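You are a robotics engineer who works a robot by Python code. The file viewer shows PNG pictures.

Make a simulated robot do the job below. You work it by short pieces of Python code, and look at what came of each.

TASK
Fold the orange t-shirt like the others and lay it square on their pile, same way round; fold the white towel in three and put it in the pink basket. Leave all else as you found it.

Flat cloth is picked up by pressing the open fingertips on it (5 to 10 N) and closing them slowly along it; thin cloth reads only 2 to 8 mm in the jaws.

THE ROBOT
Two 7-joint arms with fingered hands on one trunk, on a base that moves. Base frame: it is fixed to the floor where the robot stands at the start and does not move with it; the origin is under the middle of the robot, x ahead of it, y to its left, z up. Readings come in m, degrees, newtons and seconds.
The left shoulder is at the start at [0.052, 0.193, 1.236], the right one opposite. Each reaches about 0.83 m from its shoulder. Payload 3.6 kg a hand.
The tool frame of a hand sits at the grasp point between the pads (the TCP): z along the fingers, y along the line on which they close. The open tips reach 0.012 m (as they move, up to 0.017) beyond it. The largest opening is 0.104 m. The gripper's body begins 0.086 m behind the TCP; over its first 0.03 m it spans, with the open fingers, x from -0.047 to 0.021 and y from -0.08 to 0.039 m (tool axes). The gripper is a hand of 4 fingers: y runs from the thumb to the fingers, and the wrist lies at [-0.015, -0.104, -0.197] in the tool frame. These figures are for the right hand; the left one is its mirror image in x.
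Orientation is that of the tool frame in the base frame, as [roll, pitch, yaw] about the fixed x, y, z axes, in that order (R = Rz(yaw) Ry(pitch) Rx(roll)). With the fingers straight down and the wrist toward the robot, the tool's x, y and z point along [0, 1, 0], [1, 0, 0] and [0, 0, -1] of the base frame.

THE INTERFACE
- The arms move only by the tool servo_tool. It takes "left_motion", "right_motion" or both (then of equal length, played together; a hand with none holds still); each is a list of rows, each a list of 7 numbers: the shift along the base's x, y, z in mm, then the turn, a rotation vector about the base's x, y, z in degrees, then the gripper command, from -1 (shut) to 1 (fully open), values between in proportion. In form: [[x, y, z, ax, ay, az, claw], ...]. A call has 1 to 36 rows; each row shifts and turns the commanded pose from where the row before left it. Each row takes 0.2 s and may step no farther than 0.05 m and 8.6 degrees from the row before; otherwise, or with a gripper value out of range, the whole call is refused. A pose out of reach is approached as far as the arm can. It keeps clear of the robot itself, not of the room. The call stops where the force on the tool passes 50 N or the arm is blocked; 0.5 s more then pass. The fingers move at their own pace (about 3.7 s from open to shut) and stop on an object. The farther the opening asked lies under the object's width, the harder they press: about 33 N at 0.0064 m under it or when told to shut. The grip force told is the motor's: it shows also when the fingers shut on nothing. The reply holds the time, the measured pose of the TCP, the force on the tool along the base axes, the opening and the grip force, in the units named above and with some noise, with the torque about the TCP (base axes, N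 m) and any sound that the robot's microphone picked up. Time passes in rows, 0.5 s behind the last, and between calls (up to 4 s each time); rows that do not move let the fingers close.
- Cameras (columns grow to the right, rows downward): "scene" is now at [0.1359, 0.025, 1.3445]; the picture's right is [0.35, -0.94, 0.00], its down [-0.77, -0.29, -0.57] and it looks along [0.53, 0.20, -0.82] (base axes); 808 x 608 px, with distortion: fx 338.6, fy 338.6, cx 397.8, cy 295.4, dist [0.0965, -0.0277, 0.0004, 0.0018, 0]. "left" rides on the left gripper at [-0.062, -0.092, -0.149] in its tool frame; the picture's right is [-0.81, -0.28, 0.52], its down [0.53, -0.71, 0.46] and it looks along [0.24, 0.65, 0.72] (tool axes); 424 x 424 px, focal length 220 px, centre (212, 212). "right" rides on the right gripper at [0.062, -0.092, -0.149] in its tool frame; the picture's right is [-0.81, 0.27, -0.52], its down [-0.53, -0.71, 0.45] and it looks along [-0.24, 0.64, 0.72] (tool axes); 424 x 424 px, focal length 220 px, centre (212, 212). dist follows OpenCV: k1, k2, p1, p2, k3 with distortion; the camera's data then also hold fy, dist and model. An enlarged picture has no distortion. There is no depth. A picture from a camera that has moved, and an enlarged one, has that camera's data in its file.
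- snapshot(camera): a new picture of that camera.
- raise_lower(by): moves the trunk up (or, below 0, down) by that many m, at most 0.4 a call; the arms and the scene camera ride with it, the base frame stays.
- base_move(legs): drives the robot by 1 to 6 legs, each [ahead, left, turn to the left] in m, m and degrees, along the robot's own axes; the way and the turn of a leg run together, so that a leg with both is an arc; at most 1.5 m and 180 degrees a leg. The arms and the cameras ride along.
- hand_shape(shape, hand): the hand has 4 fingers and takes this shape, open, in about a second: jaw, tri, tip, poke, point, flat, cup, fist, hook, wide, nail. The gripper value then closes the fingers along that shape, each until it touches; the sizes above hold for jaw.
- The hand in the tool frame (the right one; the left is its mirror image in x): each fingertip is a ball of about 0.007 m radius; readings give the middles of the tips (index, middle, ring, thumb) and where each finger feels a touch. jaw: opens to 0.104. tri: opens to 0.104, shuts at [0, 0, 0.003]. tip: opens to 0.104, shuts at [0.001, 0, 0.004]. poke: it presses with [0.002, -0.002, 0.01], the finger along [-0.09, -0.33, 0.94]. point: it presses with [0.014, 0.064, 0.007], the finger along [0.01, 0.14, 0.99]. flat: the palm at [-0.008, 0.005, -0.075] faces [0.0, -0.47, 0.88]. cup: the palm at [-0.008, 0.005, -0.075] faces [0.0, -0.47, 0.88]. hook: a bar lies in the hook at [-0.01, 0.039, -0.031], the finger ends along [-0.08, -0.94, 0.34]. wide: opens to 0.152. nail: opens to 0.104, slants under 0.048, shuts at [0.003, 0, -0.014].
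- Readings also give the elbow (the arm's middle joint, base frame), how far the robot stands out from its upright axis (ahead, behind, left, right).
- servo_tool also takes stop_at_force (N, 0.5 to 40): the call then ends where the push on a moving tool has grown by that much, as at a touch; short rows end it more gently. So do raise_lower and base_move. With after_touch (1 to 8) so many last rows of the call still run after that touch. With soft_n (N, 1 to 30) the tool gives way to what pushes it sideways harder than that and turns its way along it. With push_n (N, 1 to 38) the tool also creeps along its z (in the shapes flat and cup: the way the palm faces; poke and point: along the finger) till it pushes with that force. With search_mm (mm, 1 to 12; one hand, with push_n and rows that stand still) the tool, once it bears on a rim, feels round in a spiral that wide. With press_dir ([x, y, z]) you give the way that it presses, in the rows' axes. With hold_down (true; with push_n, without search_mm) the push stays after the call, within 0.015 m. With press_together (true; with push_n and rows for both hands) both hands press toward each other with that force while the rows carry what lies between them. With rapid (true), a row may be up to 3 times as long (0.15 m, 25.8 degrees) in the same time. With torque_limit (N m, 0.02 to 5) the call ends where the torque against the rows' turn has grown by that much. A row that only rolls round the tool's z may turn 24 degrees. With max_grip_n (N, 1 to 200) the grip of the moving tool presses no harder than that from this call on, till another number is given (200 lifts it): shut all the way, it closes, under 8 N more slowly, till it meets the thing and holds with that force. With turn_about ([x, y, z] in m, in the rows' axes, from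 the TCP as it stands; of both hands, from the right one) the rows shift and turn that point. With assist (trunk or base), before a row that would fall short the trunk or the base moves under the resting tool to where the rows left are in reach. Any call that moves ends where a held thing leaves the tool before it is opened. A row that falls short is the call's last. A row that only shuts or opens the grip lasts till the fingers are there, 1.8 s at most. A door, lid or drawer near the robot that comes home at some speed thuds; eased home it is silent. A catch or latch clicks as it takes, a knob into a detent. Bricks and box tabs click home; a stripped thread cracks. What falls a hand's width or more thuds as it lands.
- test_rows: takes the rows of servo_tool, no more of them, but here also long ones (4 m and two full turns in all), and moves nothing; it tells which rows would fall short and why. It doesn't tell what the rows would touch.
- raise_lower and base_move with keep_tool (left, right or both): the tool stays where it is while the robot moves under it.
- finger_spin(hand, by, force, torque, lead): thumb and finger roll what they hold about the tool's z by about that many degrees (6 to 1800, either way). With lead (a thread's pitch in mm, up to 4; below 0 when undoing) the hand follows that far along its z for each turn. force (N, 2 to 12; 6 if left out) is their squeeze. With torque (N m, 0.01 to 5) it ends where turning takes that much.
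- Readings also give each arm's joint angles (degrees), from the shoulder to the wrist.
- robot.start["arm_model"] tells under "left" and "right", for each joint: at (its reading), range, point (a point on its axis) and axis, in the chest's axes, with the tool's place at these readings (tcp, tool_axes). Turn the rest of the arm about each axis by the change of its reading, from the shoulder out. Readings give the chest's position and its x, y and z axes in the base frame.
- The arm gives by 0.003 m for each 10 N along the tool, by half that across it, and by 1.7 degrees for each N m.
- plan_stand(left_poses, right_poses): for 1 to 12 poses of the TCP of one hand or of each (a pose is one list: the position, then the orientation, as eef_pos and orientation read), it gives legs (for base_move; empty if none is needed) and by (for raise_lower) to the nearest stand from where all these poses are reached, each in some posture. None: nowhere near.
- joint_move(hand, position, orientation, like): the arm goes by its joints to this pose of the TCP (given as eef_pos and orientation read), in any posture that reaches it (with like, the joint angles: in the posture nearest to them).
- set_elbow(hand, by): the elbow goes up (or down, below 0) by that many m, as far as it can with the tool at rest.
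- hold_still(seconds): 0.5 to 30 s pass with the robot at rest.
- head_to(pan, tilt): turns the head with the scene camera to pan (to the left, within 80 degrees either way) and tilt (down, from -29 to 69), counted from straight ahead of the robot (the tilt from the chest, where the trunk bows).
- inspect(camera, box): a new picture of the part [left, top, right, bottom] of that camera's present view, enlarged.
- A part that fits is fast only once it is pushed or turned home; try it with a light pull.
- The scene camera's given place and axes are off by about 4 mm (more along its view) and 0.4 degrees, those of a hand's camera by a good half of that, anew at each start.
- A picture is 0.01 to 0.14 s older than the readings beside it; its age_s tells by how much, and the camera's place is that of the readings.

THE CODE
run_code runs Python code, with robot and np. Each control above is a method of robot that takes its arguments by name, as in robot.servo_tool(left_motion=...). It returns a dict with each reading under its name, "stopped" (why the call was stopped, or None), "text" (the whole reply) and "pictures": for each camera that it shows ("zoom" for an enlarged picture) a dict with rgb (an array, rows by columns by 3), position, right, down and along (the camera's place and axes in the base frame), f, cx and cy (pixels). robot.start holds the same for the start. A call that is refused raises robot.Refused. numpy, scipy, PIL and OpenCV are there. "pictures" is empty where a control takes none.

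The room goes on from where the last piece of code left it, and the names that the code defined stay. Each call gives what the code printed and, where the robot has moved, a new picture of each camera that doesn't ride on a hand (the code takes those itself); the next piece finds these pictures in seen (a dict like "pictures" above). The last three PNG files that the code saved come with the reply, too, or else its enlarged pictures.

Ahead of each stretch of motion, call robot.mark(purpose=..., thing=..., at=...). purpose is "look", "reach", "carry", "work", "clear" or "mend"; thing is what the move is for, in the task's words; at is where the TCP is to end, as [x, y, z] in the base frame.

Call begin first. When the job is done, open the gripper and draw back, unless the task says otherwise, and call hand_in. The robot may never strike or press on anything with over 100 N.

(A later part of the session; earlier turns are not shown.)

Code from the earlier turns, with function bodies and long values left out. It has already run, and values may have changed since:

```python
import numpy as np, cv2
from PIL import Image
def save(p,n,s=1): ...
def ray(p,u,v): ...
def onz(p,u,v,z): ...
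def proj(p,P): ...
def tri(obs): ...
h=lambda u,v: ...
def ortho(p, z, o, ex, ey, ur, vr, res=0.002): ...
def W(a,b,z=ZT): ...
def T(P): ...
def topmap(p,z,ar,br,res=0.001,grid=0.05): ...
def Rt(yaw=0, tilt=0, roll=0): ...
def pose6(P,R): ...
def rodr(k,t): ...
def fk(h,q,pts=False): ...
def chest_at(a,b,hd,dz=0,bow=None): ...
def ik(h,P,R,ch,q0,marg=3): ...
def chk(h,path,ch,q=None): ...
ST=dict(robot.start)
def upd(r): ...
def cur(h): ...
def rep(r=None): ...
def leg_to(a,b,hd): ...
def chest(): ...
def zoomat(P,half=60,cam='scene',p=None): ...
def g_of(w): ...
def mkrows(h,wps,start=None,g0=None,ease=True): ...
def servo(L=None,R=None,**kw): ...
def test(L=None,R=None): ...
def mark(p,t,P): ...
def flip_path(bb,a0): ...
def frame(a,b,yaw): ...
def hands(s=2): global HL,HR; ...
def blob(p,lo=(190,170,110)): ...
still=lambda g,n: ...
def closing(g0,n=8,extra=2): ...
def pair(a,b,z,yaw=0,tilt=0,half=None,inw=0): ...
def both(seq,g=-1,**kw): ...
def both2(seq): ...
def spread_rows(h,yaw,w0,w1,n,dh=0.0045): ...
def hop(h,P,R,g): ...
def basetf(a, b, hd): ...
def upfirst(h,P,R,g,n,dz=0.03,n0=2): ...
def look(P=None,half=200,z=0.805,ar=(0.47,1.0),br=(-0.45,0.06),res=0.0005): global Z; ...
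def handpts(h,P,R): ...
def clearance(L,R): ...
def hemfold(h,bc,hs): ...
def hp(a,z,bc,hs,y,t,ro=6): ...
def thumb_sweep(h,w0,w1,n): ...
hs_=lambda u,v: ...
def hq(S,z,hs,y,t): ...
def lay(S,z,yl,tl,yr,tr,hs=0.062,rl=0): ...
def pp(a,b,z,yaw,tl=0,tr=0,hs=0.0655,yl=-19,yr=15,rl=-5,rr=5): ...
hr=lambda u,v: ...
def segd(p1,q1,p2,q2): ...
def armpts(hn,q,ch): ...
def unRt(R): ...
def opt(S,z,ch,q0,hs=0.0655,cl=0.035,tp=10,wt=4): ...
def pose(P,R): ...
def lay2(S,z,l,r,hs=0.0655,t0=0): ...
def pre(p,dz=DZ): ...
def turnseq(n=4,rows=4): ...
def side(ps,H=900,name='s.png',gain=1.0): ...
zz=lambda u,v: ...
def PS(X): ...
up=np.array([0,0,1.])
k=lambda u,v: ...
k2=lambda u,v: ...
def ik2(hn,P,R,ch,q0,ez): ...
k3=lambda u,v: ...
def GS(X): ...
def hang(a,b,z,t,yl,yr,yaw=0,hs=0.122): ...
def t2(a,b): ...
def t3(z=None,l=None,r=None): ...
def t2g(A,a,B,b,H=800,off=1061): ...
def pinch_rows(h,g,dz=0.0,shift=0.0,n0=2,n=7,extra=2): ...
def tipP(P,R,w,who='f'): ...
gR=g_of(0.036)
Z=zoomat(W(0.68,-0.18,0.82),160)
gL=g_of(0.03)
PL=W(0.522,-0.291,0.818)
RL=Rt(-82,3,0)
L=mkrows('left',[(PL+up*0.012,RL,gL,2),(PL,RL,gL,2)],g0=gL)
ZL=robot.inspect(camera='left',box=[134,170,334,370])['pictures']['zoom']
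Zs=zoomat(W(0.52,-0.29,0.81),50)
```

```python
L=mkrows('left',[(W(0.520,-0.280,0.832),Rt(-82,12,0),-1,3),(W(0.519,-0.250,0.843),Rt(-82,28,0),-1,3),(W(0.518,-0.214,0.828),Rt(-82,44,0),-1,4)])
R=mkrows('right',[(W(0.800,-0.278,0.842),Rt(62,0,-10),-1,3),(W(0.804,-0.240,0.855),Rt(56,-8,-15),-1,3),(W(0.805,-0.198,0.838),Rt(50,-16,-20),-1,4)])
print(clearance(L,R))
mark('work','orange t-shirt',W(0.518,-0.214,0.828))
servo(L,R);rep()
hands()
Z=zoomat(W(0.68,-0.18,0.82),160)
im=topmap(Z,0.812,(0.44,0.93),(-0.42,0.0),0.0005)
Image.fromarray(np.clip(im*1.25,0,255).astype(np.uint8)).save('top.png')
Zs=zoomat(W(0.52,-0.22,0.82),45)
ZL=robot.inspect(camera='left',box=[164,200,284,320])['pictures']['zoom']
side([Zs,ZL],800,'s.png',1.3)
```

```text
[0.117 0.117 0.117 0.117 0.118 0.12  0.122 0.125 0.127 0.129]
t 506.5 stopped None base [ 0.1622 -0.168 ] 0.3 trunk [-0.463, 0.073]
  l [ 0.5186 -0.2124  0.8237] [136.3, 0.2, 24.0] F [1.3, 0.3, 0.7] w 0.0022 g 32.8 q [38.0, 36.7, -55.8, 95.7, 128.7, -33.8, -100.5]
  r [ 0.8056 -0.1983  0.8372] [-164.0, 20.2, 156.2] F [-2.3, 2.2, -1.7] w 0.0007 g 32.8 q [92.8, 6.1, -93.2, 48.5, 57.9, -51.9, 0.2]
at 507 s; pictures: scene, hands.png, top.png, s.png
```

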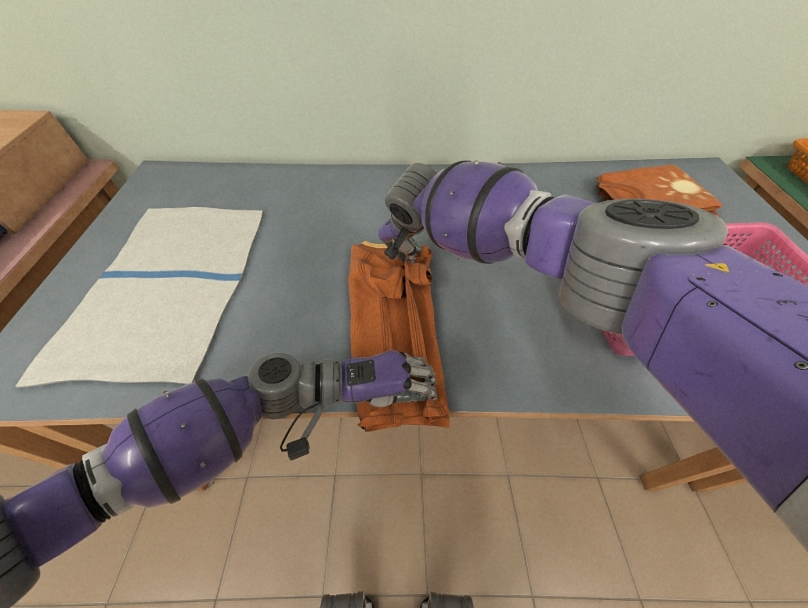

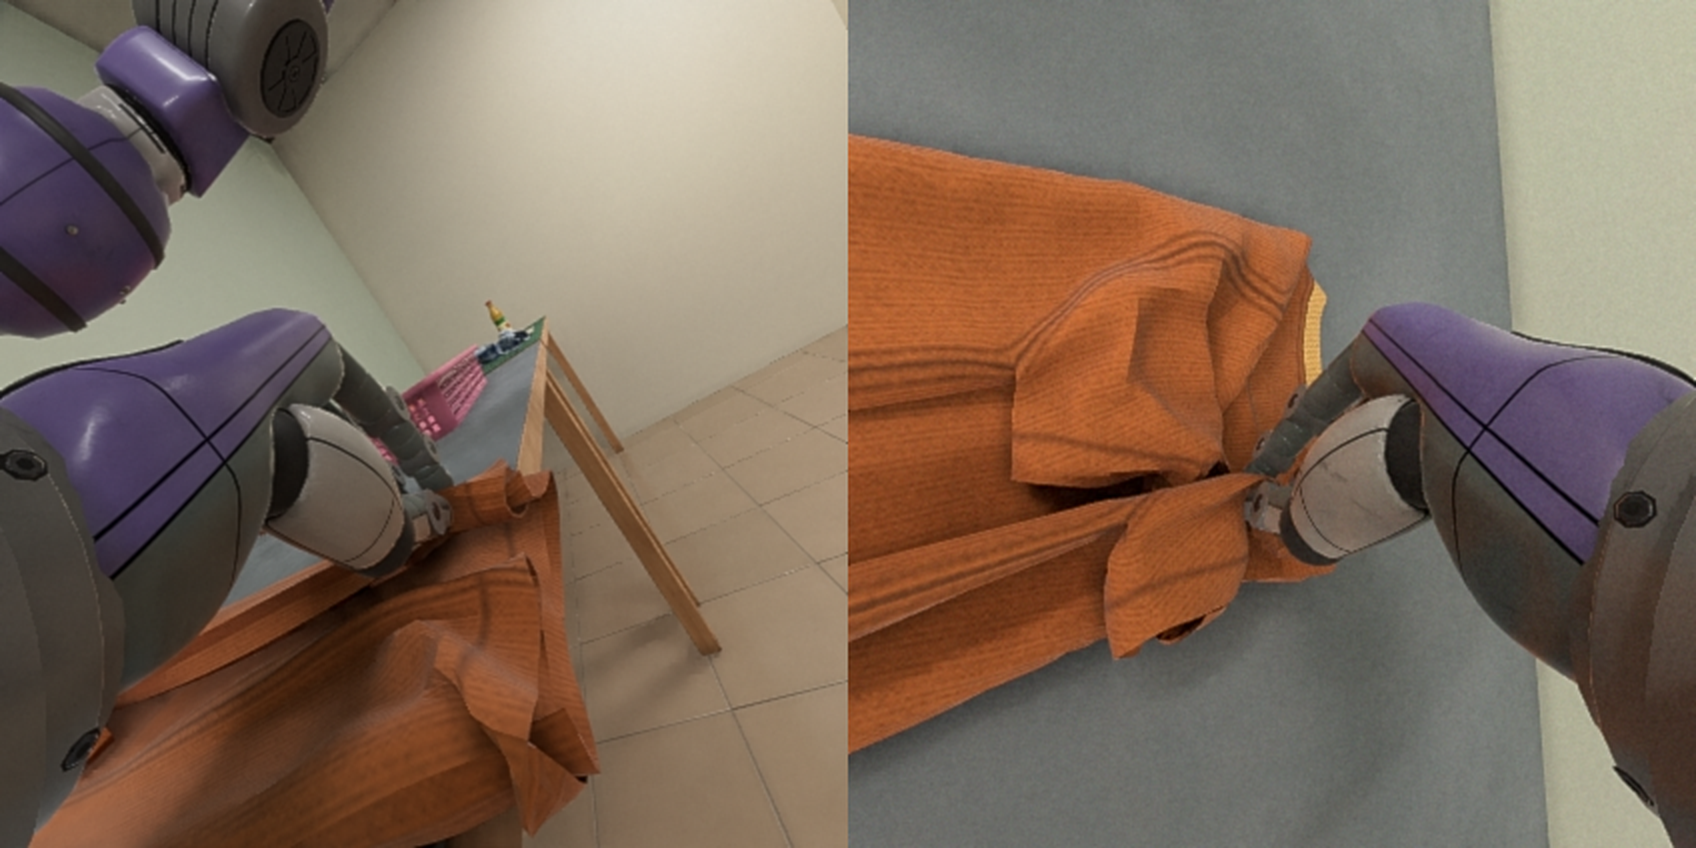

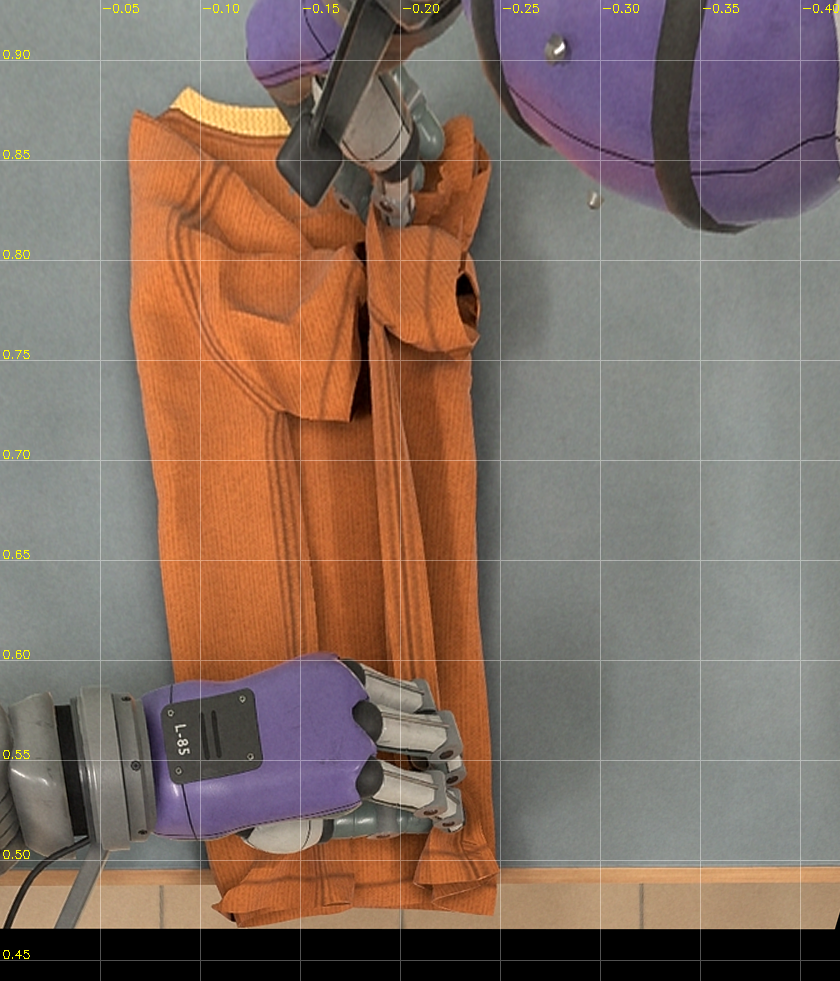

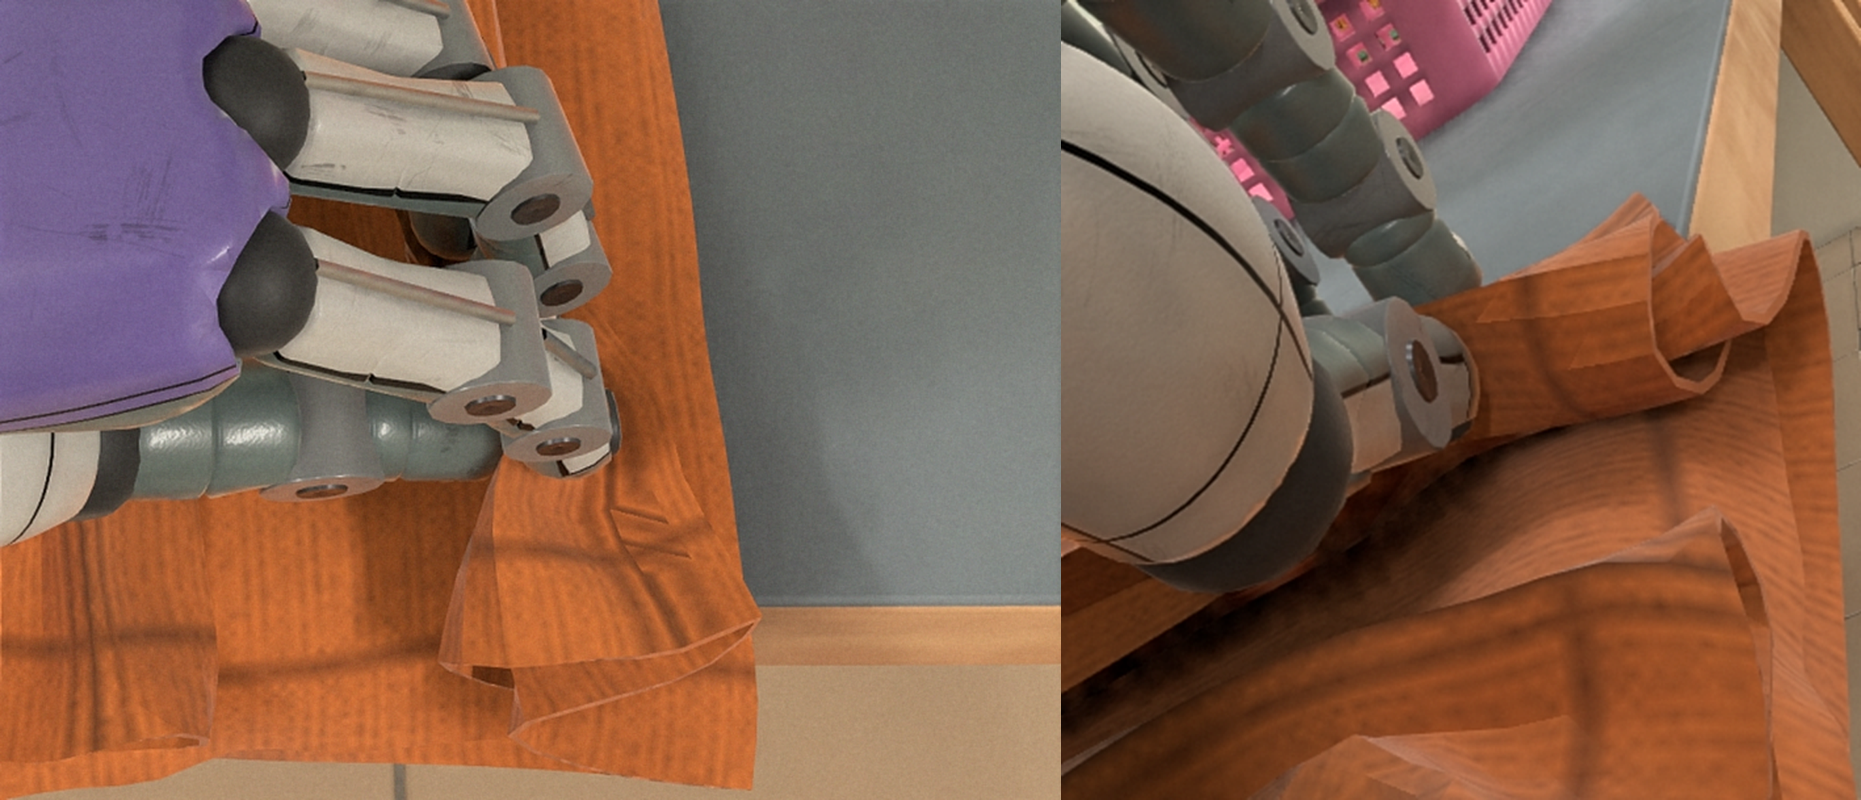

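```python
L=mkrows('left',[(W(0.518,-0.226,0.836),Rt(-82,40,0),-1,2),(W(0.518,-0.258,0.836),Rt(-82,34,0),-1,3),(W(0.518,-0.240,0.828),Rt(-82,36,0),-1,3)])
R=mkrows('right',[(W(0.802,-0.204,0.842),Rt(50,-16,-20),-1,2),(W(0.798,-0.212,0.842),Rt(50,-16,-20),-1,3),(W(0.796,-0.206,0.834),Rt(50,-16,-20),-1,3)])
servo(L,R)
w=0.03;g=g_of(w)
La=Rt(-82,20,0);Lb=Rt(-82,2,0)
L=mkrows('left',[(W(0.518,-0.243,0.836),Rt(-82,32,0),g,2),(W(0.518,-0.250,0.856),La,g,3),(W(0.518,-0.262,0.856),Lb,g,3)],g0=g)
Ra=Rt(50,-10,-18)
R=mkrows('right',[(W(0.797,-0.206,0.838),Rt(50,-16,-20),g,2),(W(0.80,-0.203,0.872),Ra,g,3),(W(0.82,-0.26,0.91),Rt(30,2,-8),g,3)],g0=g)
mark('clear','orange t-shirt',W(0.82,-0.26,0.91))
servo(still(g,1),still(g,1))
servo(L,R);rep()
hands()
Z=zoomat(W(0.68,-0.18,0.82),160);side([Z],900,'z.png',1.25)
Zs=zoomat(W(0.53,-0.23,0.82),55)
ZL=robot.inspect(camera='left',box=[144,200,324,380])['pictures']['zoom']
side([Zs,ZL],800,'s.png',1.3)
```

```text
TOO BIG right 28.297495935833872 8.859204689824892
Traceback (most recent call last):
  File "code192", line 11, in <module>
    servo(L,R);rep()
    ~~~~~^^^^^
  File "code11", line 38, in servo
    r=upd(robot.servo_tool(**a,**kw))
          ~~~~~~~~~~~~~~~~^^^^^^^^^^
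Refused: row 6 steps farther than a row can; nothing moved
at 510 s; pictures: scene
```

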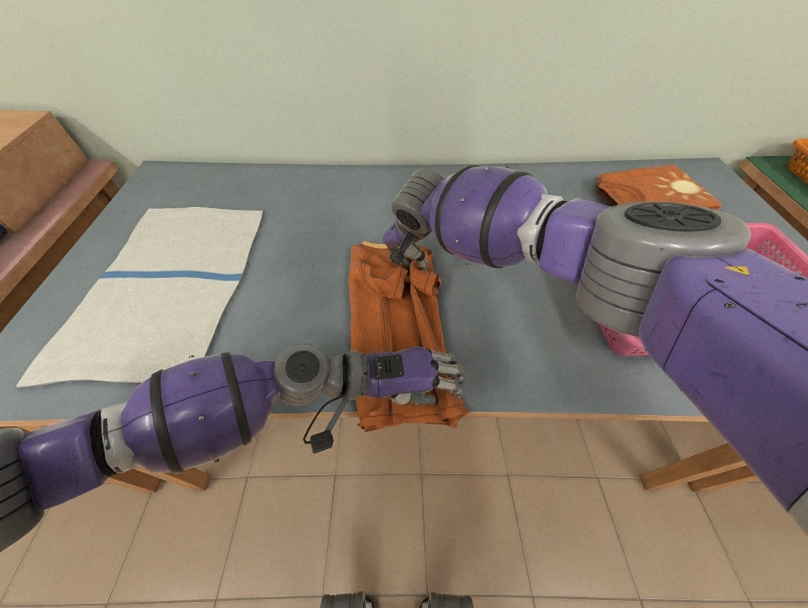

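```python
L=mkrows('left',[(W(0.518,-0.243,0.838),Rt(-82,32,0),g,2),(W(0.518,-0.250,0.858),La,g,3),(W(0.518,-0.262,0.858),Lb,g,4)],g0=g)
R=mkrows('right',[(W(0.797,-0.206,0.842),Rt(50,-16,-20),g,2),(W(0.80,-0.203,0.876),Ra,g,3),(W(0.82,-0.28,0.91),Rt(30,2,-8),g,4)],g0=g)
servo(L,R);rep()
hands()
Z=zoomat(W(0.68,-0.18,0.82),160);side([Z],900,'z.png',1.25)
Zs=zoomat(W(0.53,-0.23,0.82),55)
ZL=robot.inspect(camera='left',box=[144,200,324,380])['pictures']['zoom']
side([Zs,ZL],800,'s.png',1.3)
```

```text
t 512.3 stopped None base [ 0.1622 -0.168 ] 0.3 trunk [-0.463, 0.073]
  l [ 0.5182 -0.2619  0.8578] [178.0, -0.2, 23.6] F [0.5, 0.1, 0.2] w 0.0294 g 0.0 q [79.1, 25.8, -88.9, 109.7, 56.3, -48.6, 2.8]
  r [ 0.8205 -0.2806  0.9107] [178.3, 8.3, 136.1] F [-1.1, 0.7, -0.8] w 0.031 g 0.1 q [93.8, 30.1, -84.5, 71.7, 57.4, -46.2, 17.5]
at 512 s; pictures: scene, hands.png, z.png, s.png
```

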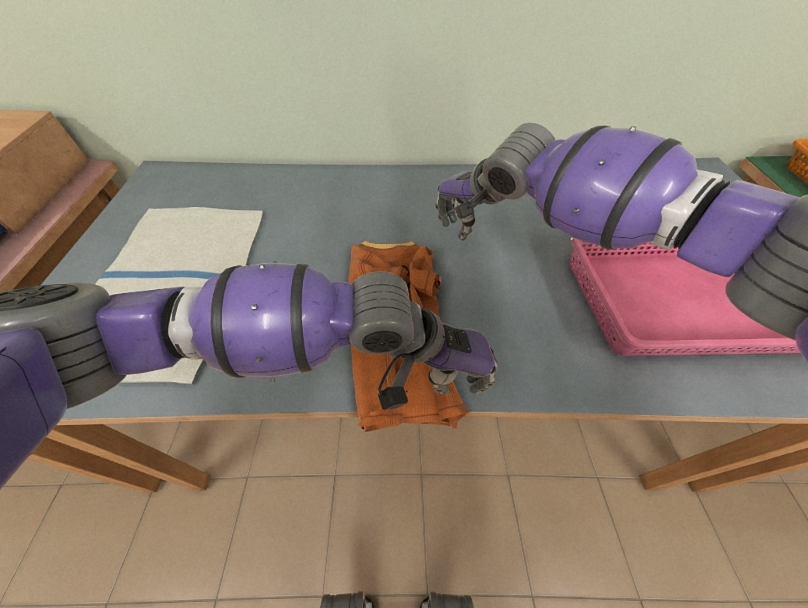

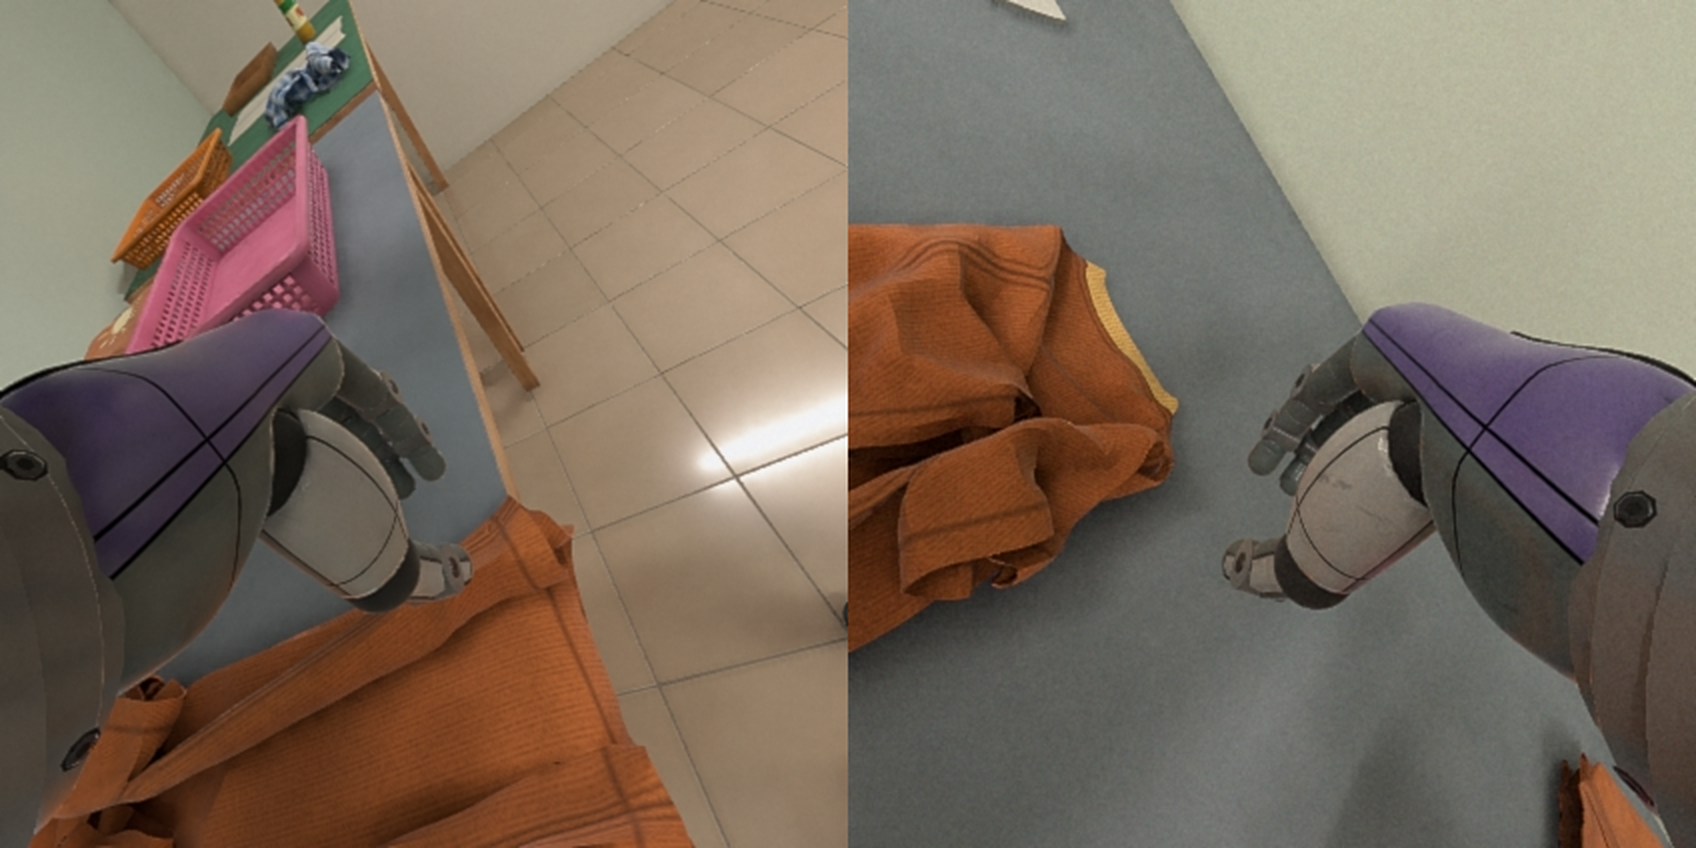

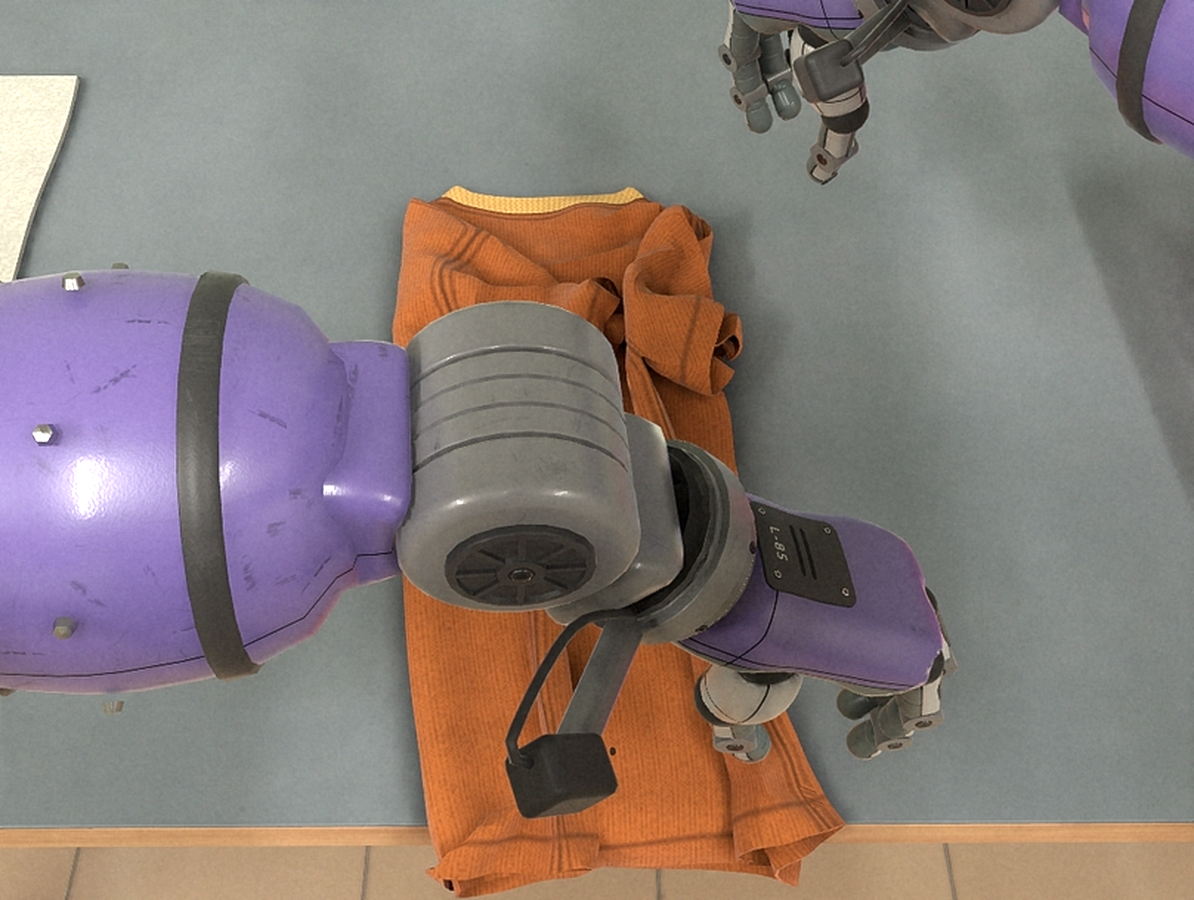

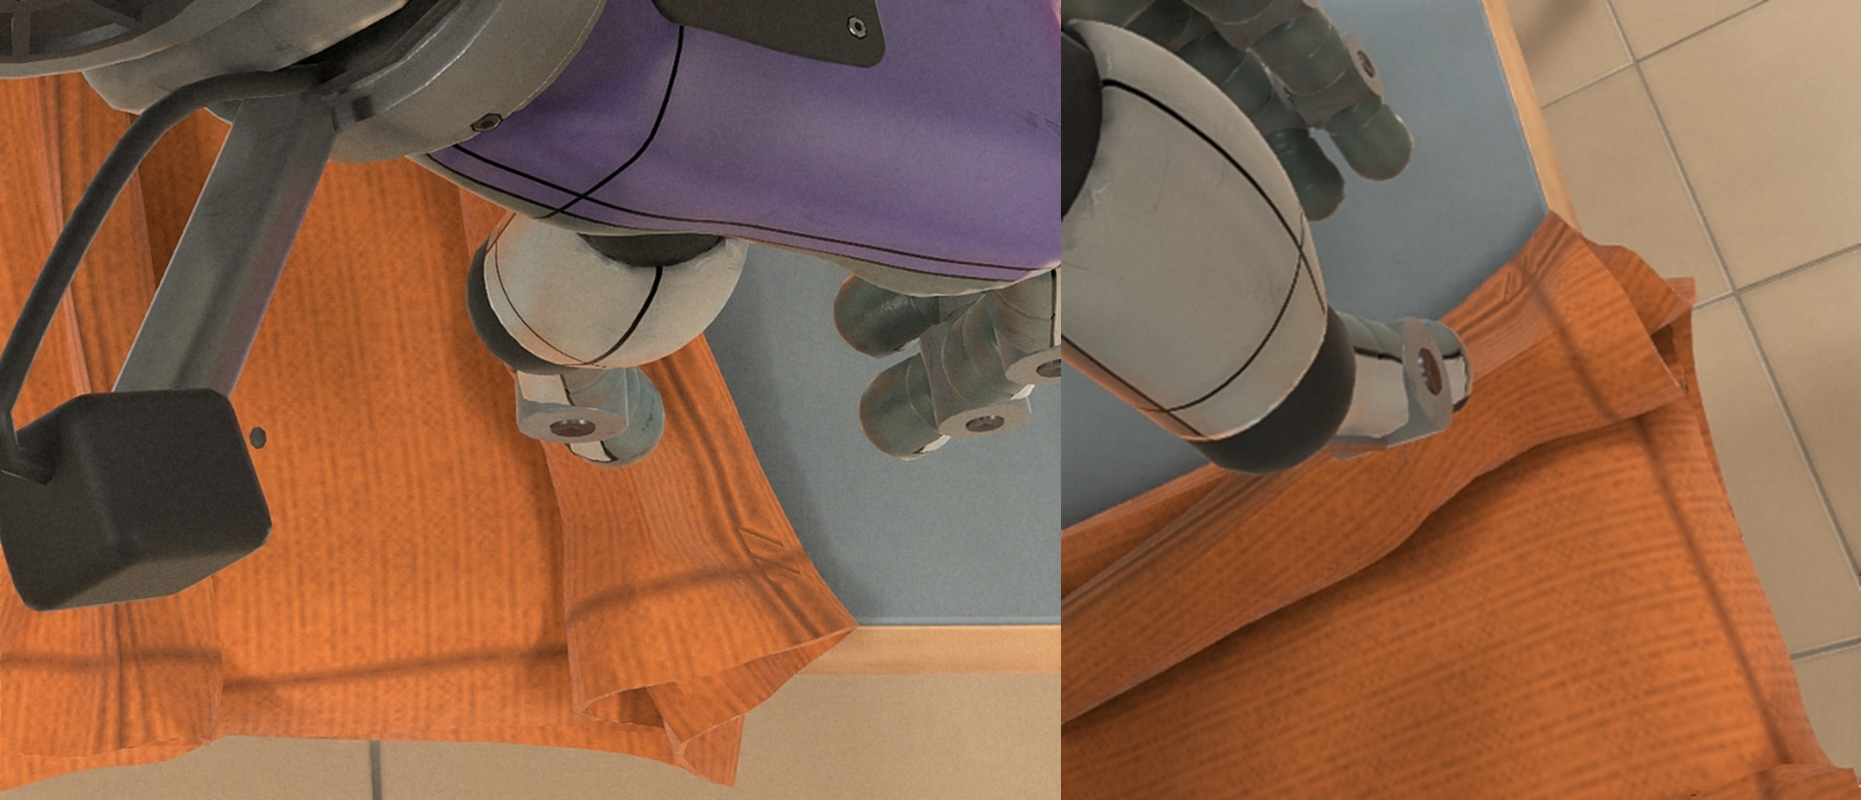

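```python
for n,a,b in [('corner',(857,627),(1550,210)),('seam',(765,535),(1510,283)),('inner turn',(578,712),(1680,397)),('low corner',(733,785),(1693,278)),('hem line',(570,615),(1620,420))]:
    print(n,t2g(Zs,a,ZL,b))
for px in [(810,565),(760,470),(720,380),(700,335)]: print(T(onz(Zs,px[0]*609/800,px[1]*609/800,0.82)).round(3))
```

```text
corner (array([ 0.498, -0.281,  0.807]), [0.0005, 0.0005])
seam (array([ 0.512, -0.267,  0.81 ]), [0.0002, 0.0002])
inner turn (array([ 0.486, -0.235,  0.801]), [0.0003, 0.0003])
low corner (array([ 0.477, -0.26 ,  0.793]), [0.0001, 0.0001])
hem line (array([ 0.499, -0.234,  0.806]), [0.001, 0.001])
[ 0.503 -0.272  0.82 ]
[ 0.519 -0.266  0.82 ]
[ 0.535 -0.261  0.82 ]
[ 0.543 -0.258  0.82 ]
at 512 s; pictures: none, as the robot has not moved
```

```python
w=0.03;g=g_of(w);Ra=Rt(-78,-14,4)
P1=tipP(W(0.516,-0.297,0.812),Ra,w);P2=tipP(W(0.514,-0.286,0.8095),Ra,w);P3=tipP(W(0.513,-0.272,0.8105),Ra,w)
L=mkrows('left',[(P1+up*0.018,Ra,g,3),(P1,Ra,g,2),(P2,Ra,g,2),(P3,Ra,g,3)])
test(L)
mark('mend','orange t-shirt',P3)
servo(L,None);rep()
Zs=zoomat(W(0.52,-0.25,0.82),45)
ZL=robot.inspect(camera='left',box=[164,190,304,330])['pictures']['zoom']
side([Zs,ZL],800,'s.png',1.3)
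```

```text
every row is in reach
left fingertips at the last pose, as now bent (base frame): [[0.562, -0.124, 0.811], [0.577, -0.116, 0.812], [0.593, -0.109, 0.816], [0.547, -0.083, 0.823]]
t 514.6 stopped None base [ 0.1622 -0.168 ] 0.3 trunk [-0.463, 0.073]
  l [ 0.5073 -0.2523  0.8204] [-166.2, -4.1, 27.9] F [0.2, -0.5, 0.1] w 0.0294 g 0.0 q [79.3, 17.1, -93.4, 105.8, 47.2, -64.9, 14.4]
  r [ 0.8204 -0.2807  0.9101] [178.2, 8.3, 136.0] F [-0.7, 0.8, -0.6] w 0.031 g 0.0 q [93.7, 30.1, -84.4, 71.7, 57.3, -46.1, 17.6]
at 515 s; pictures: scene, s.png
```

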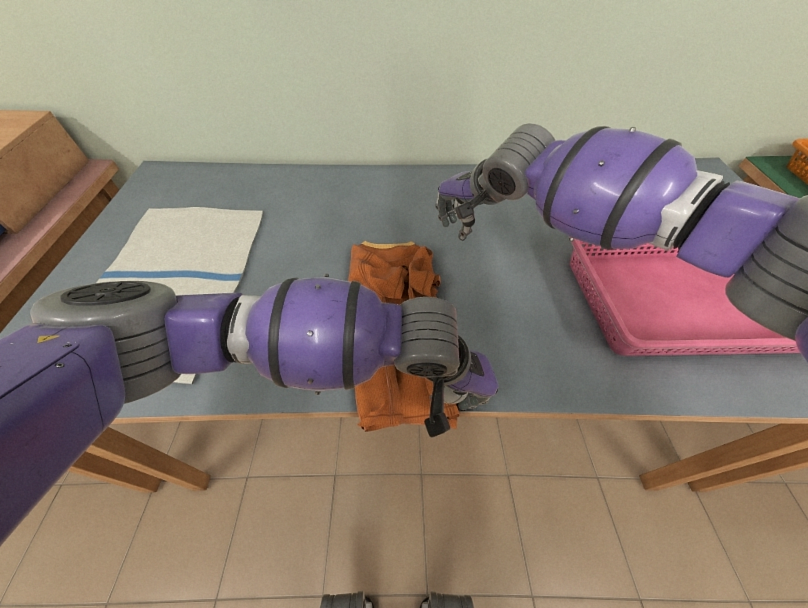

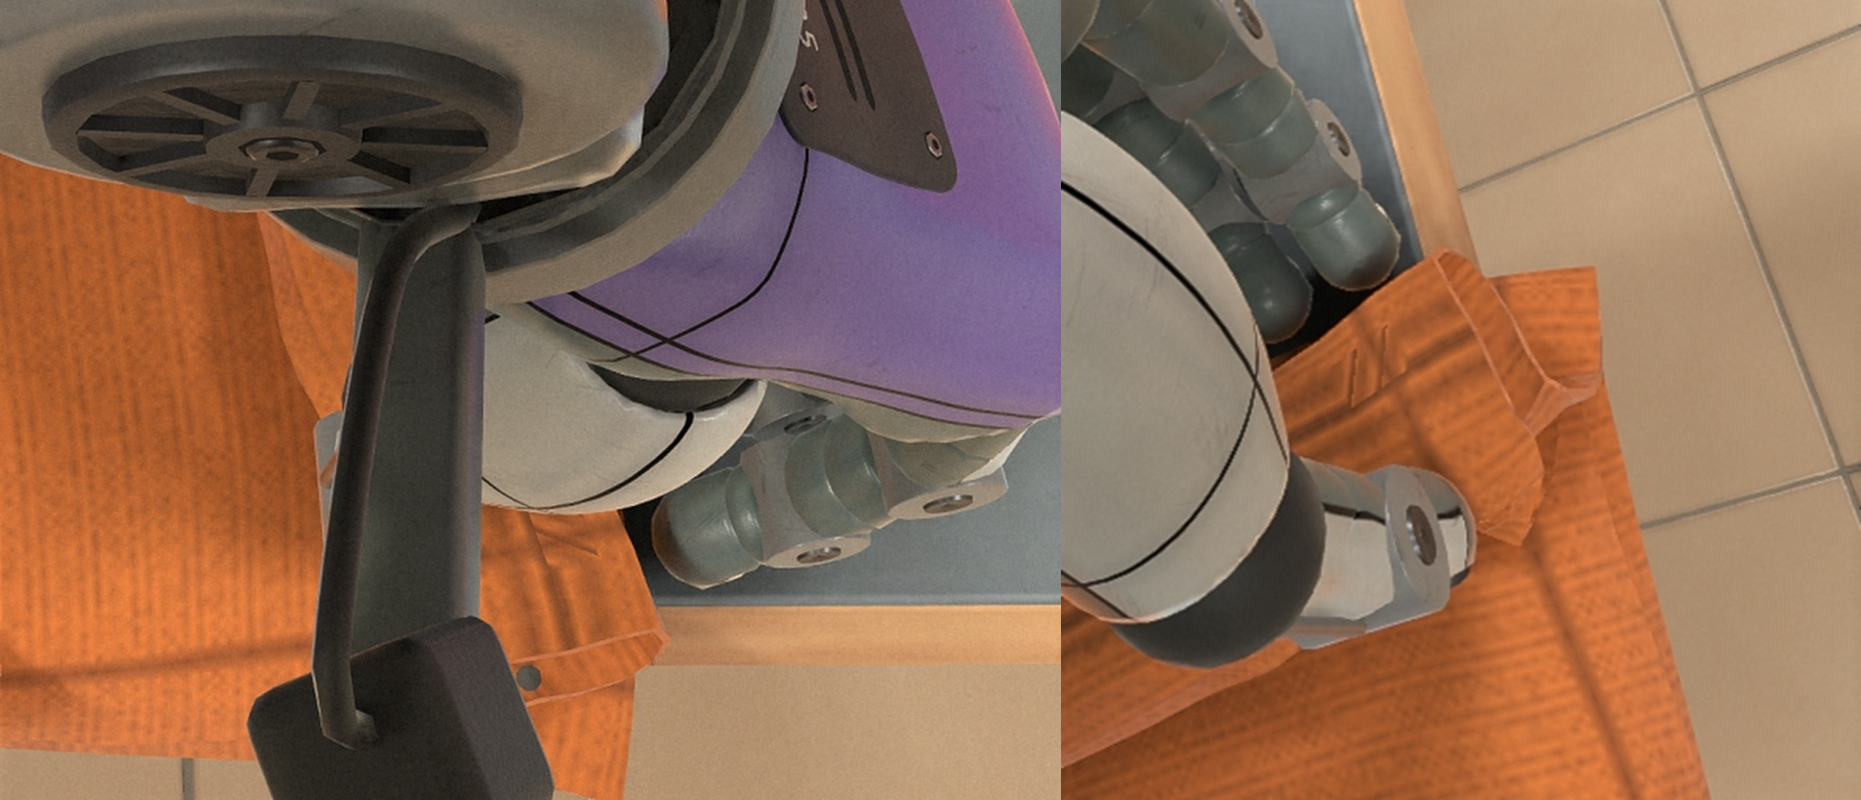

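```python
Rb=Rt(-80,-16,3)
L=mkrows('left',[(tipP(W(0.513,-0.262,0.8165),Ra,w),Ra,g,2),(tipP(W(0.513,-0.245,0.8195),Rb,w),Rb,g,3),(tipP(W(0.513,-0.205,0.8205),Rb,w),Rb,g,5)])
servo(L,None);rep()
Zs=zoomat(W(0.53,-0.2,0.82),70)
ZL=robot.inspect(camera='left',box=[134,150,354,370])['pictures']['zoom']
side([Zs,ZL],800,'s.png',1.3)
```

```text
t 517.5 stopped None base [ 0.1622 -0.168 ] 0.3 trunk [-0.463, 0.073]
  l [ 0.5094 -0.185   0.83  ] [-163.8, -2.9, 25.9] F [0.3, -0.3, 0.5] w 0.0294 g 0.0 q [82.1, 27.9, -93.8, 112.8, 53.2, -64.3, 8.4]
  r [ 0.8204 -0.2807  0.9101] [178.2, 8.3, 136.0] F [-0.9, 0.7, -0.6] w 0.031 g 0.0 q [93.7, 30.1, -84.4, 71.7, 57.3, -46.1, 17.6]
at 518 s; pictures: scene, s.png
```

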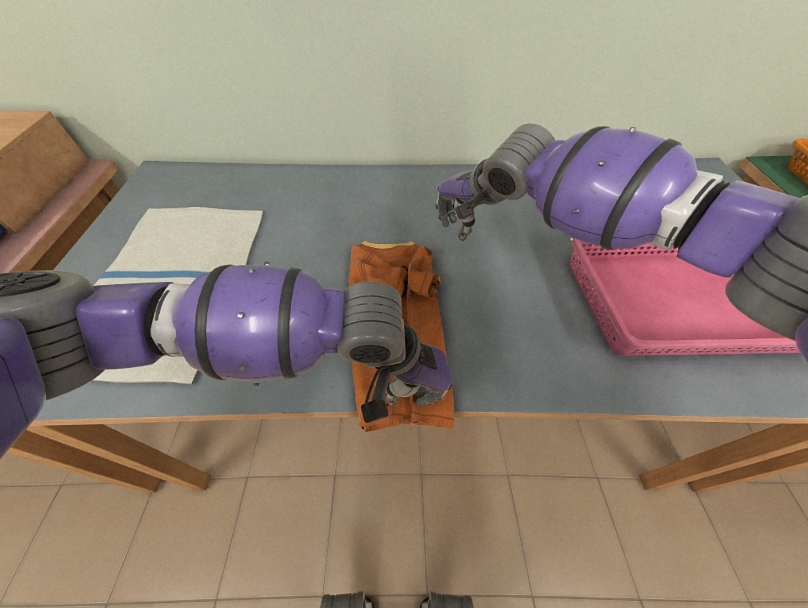

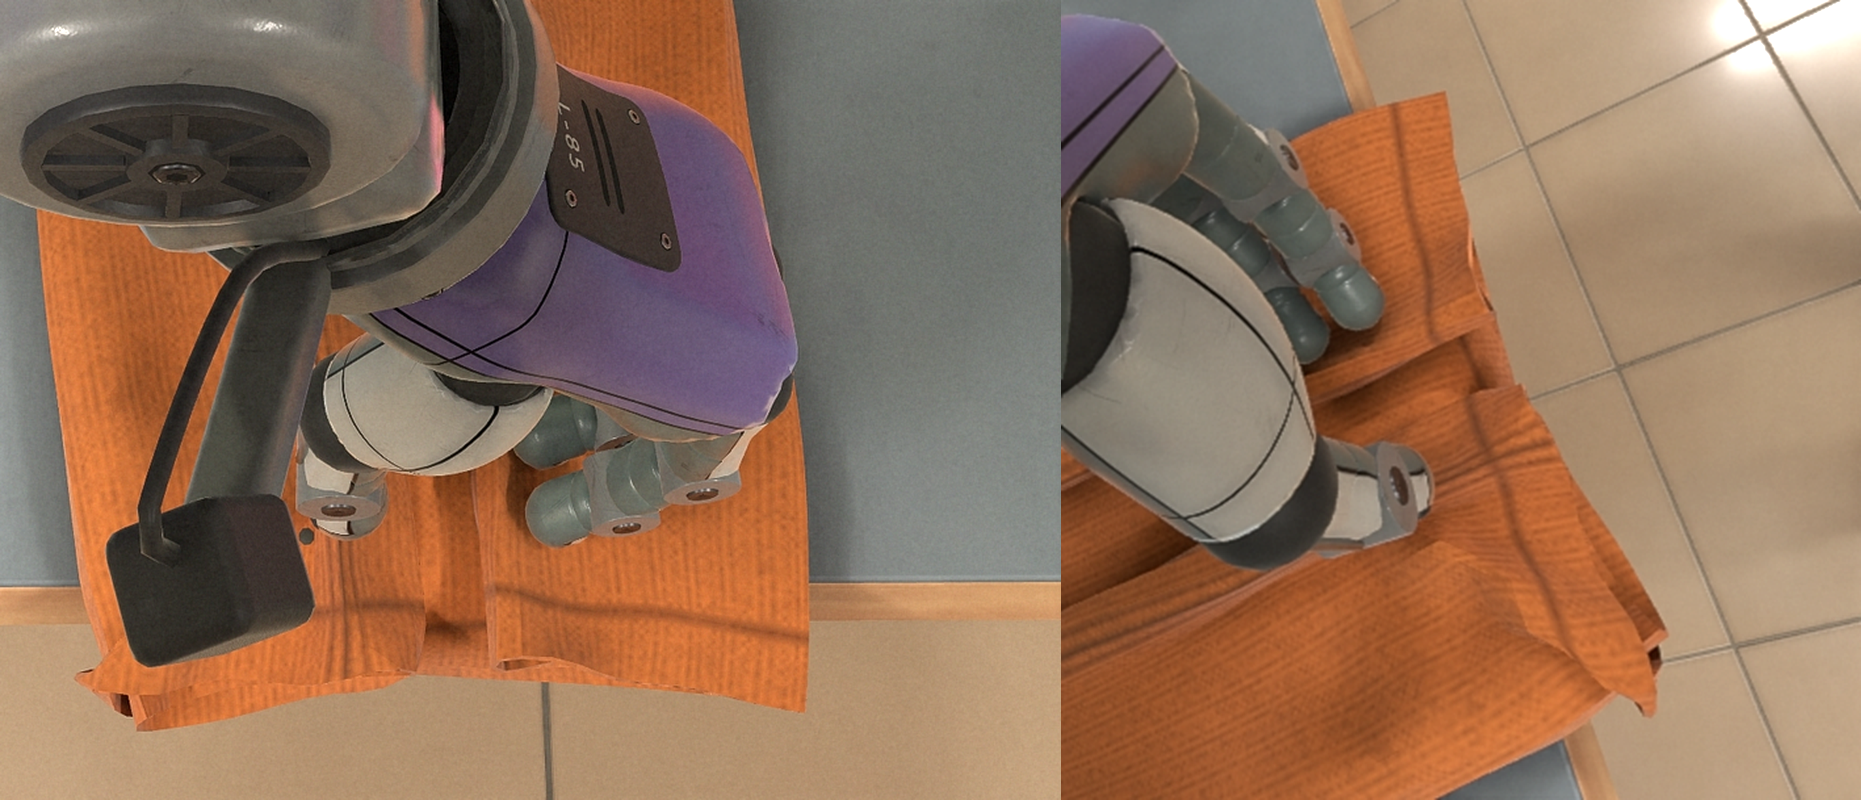

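```python
g=g_of(0.034)
L=mkrows('left',[(W(0.53,-0.16,0.875),Rt(-72,-8,2),g,3),(W(0.70,-0.04,0.91),Rt(-35,4,-3),g,6),(W(0.845,-0.03,0.885),Rt(-10,5,-8),g,5)])
R=mkrows('right',[(W(0.845,-0.275,0.885),Rt(10,5,8),g,14)])
print(clearance(L,R))
mark('reach','orange t-shirt',W(0.86,-0.08,0.82))
servo(L,R);rep()
hands()
Z=zoomat(W(0.68,-0.165,0.82),150);side([Z],1000,'z.png',1.25)
im=topmap(Z,0.812,(0.44,0.93),(-0.36,0.02),0.0005)
Image.fromarray(np.clip(im*1.25,0,255).astype(np.uint8)).save('top.png')
```

```text
[0.149 0.151 0.145 0.142 0.141 0.143 0.151 0.164 0.176 0.185 0.189 0.175 0.162 0.155]
t 521.5 stopped None base [ 0.1623 -0.1681] 0.3 trunk [-0.463, 0.073]
  l [ 0.8447 -0.03    0.8851] [174.9, 8.2, 95.8] F [0.0, -0.1, 0.6] w 0.0329 g 0.0 q [84.4, 29.8, -71.6, 62.9, 55.4, -41.6, 29.8]
  r [ 0.8445 -0.2752  0.8851] [175.1, -8.0, 115.8] F [0.2, -1.2, 0.7] w 0.0347 g 0.1 q [87.5, 26.6, -77.8, 62.5, 53.8, -41.0, 36.8]
at 521 s; pictures: scene, hands.png, z.png, top.png
```

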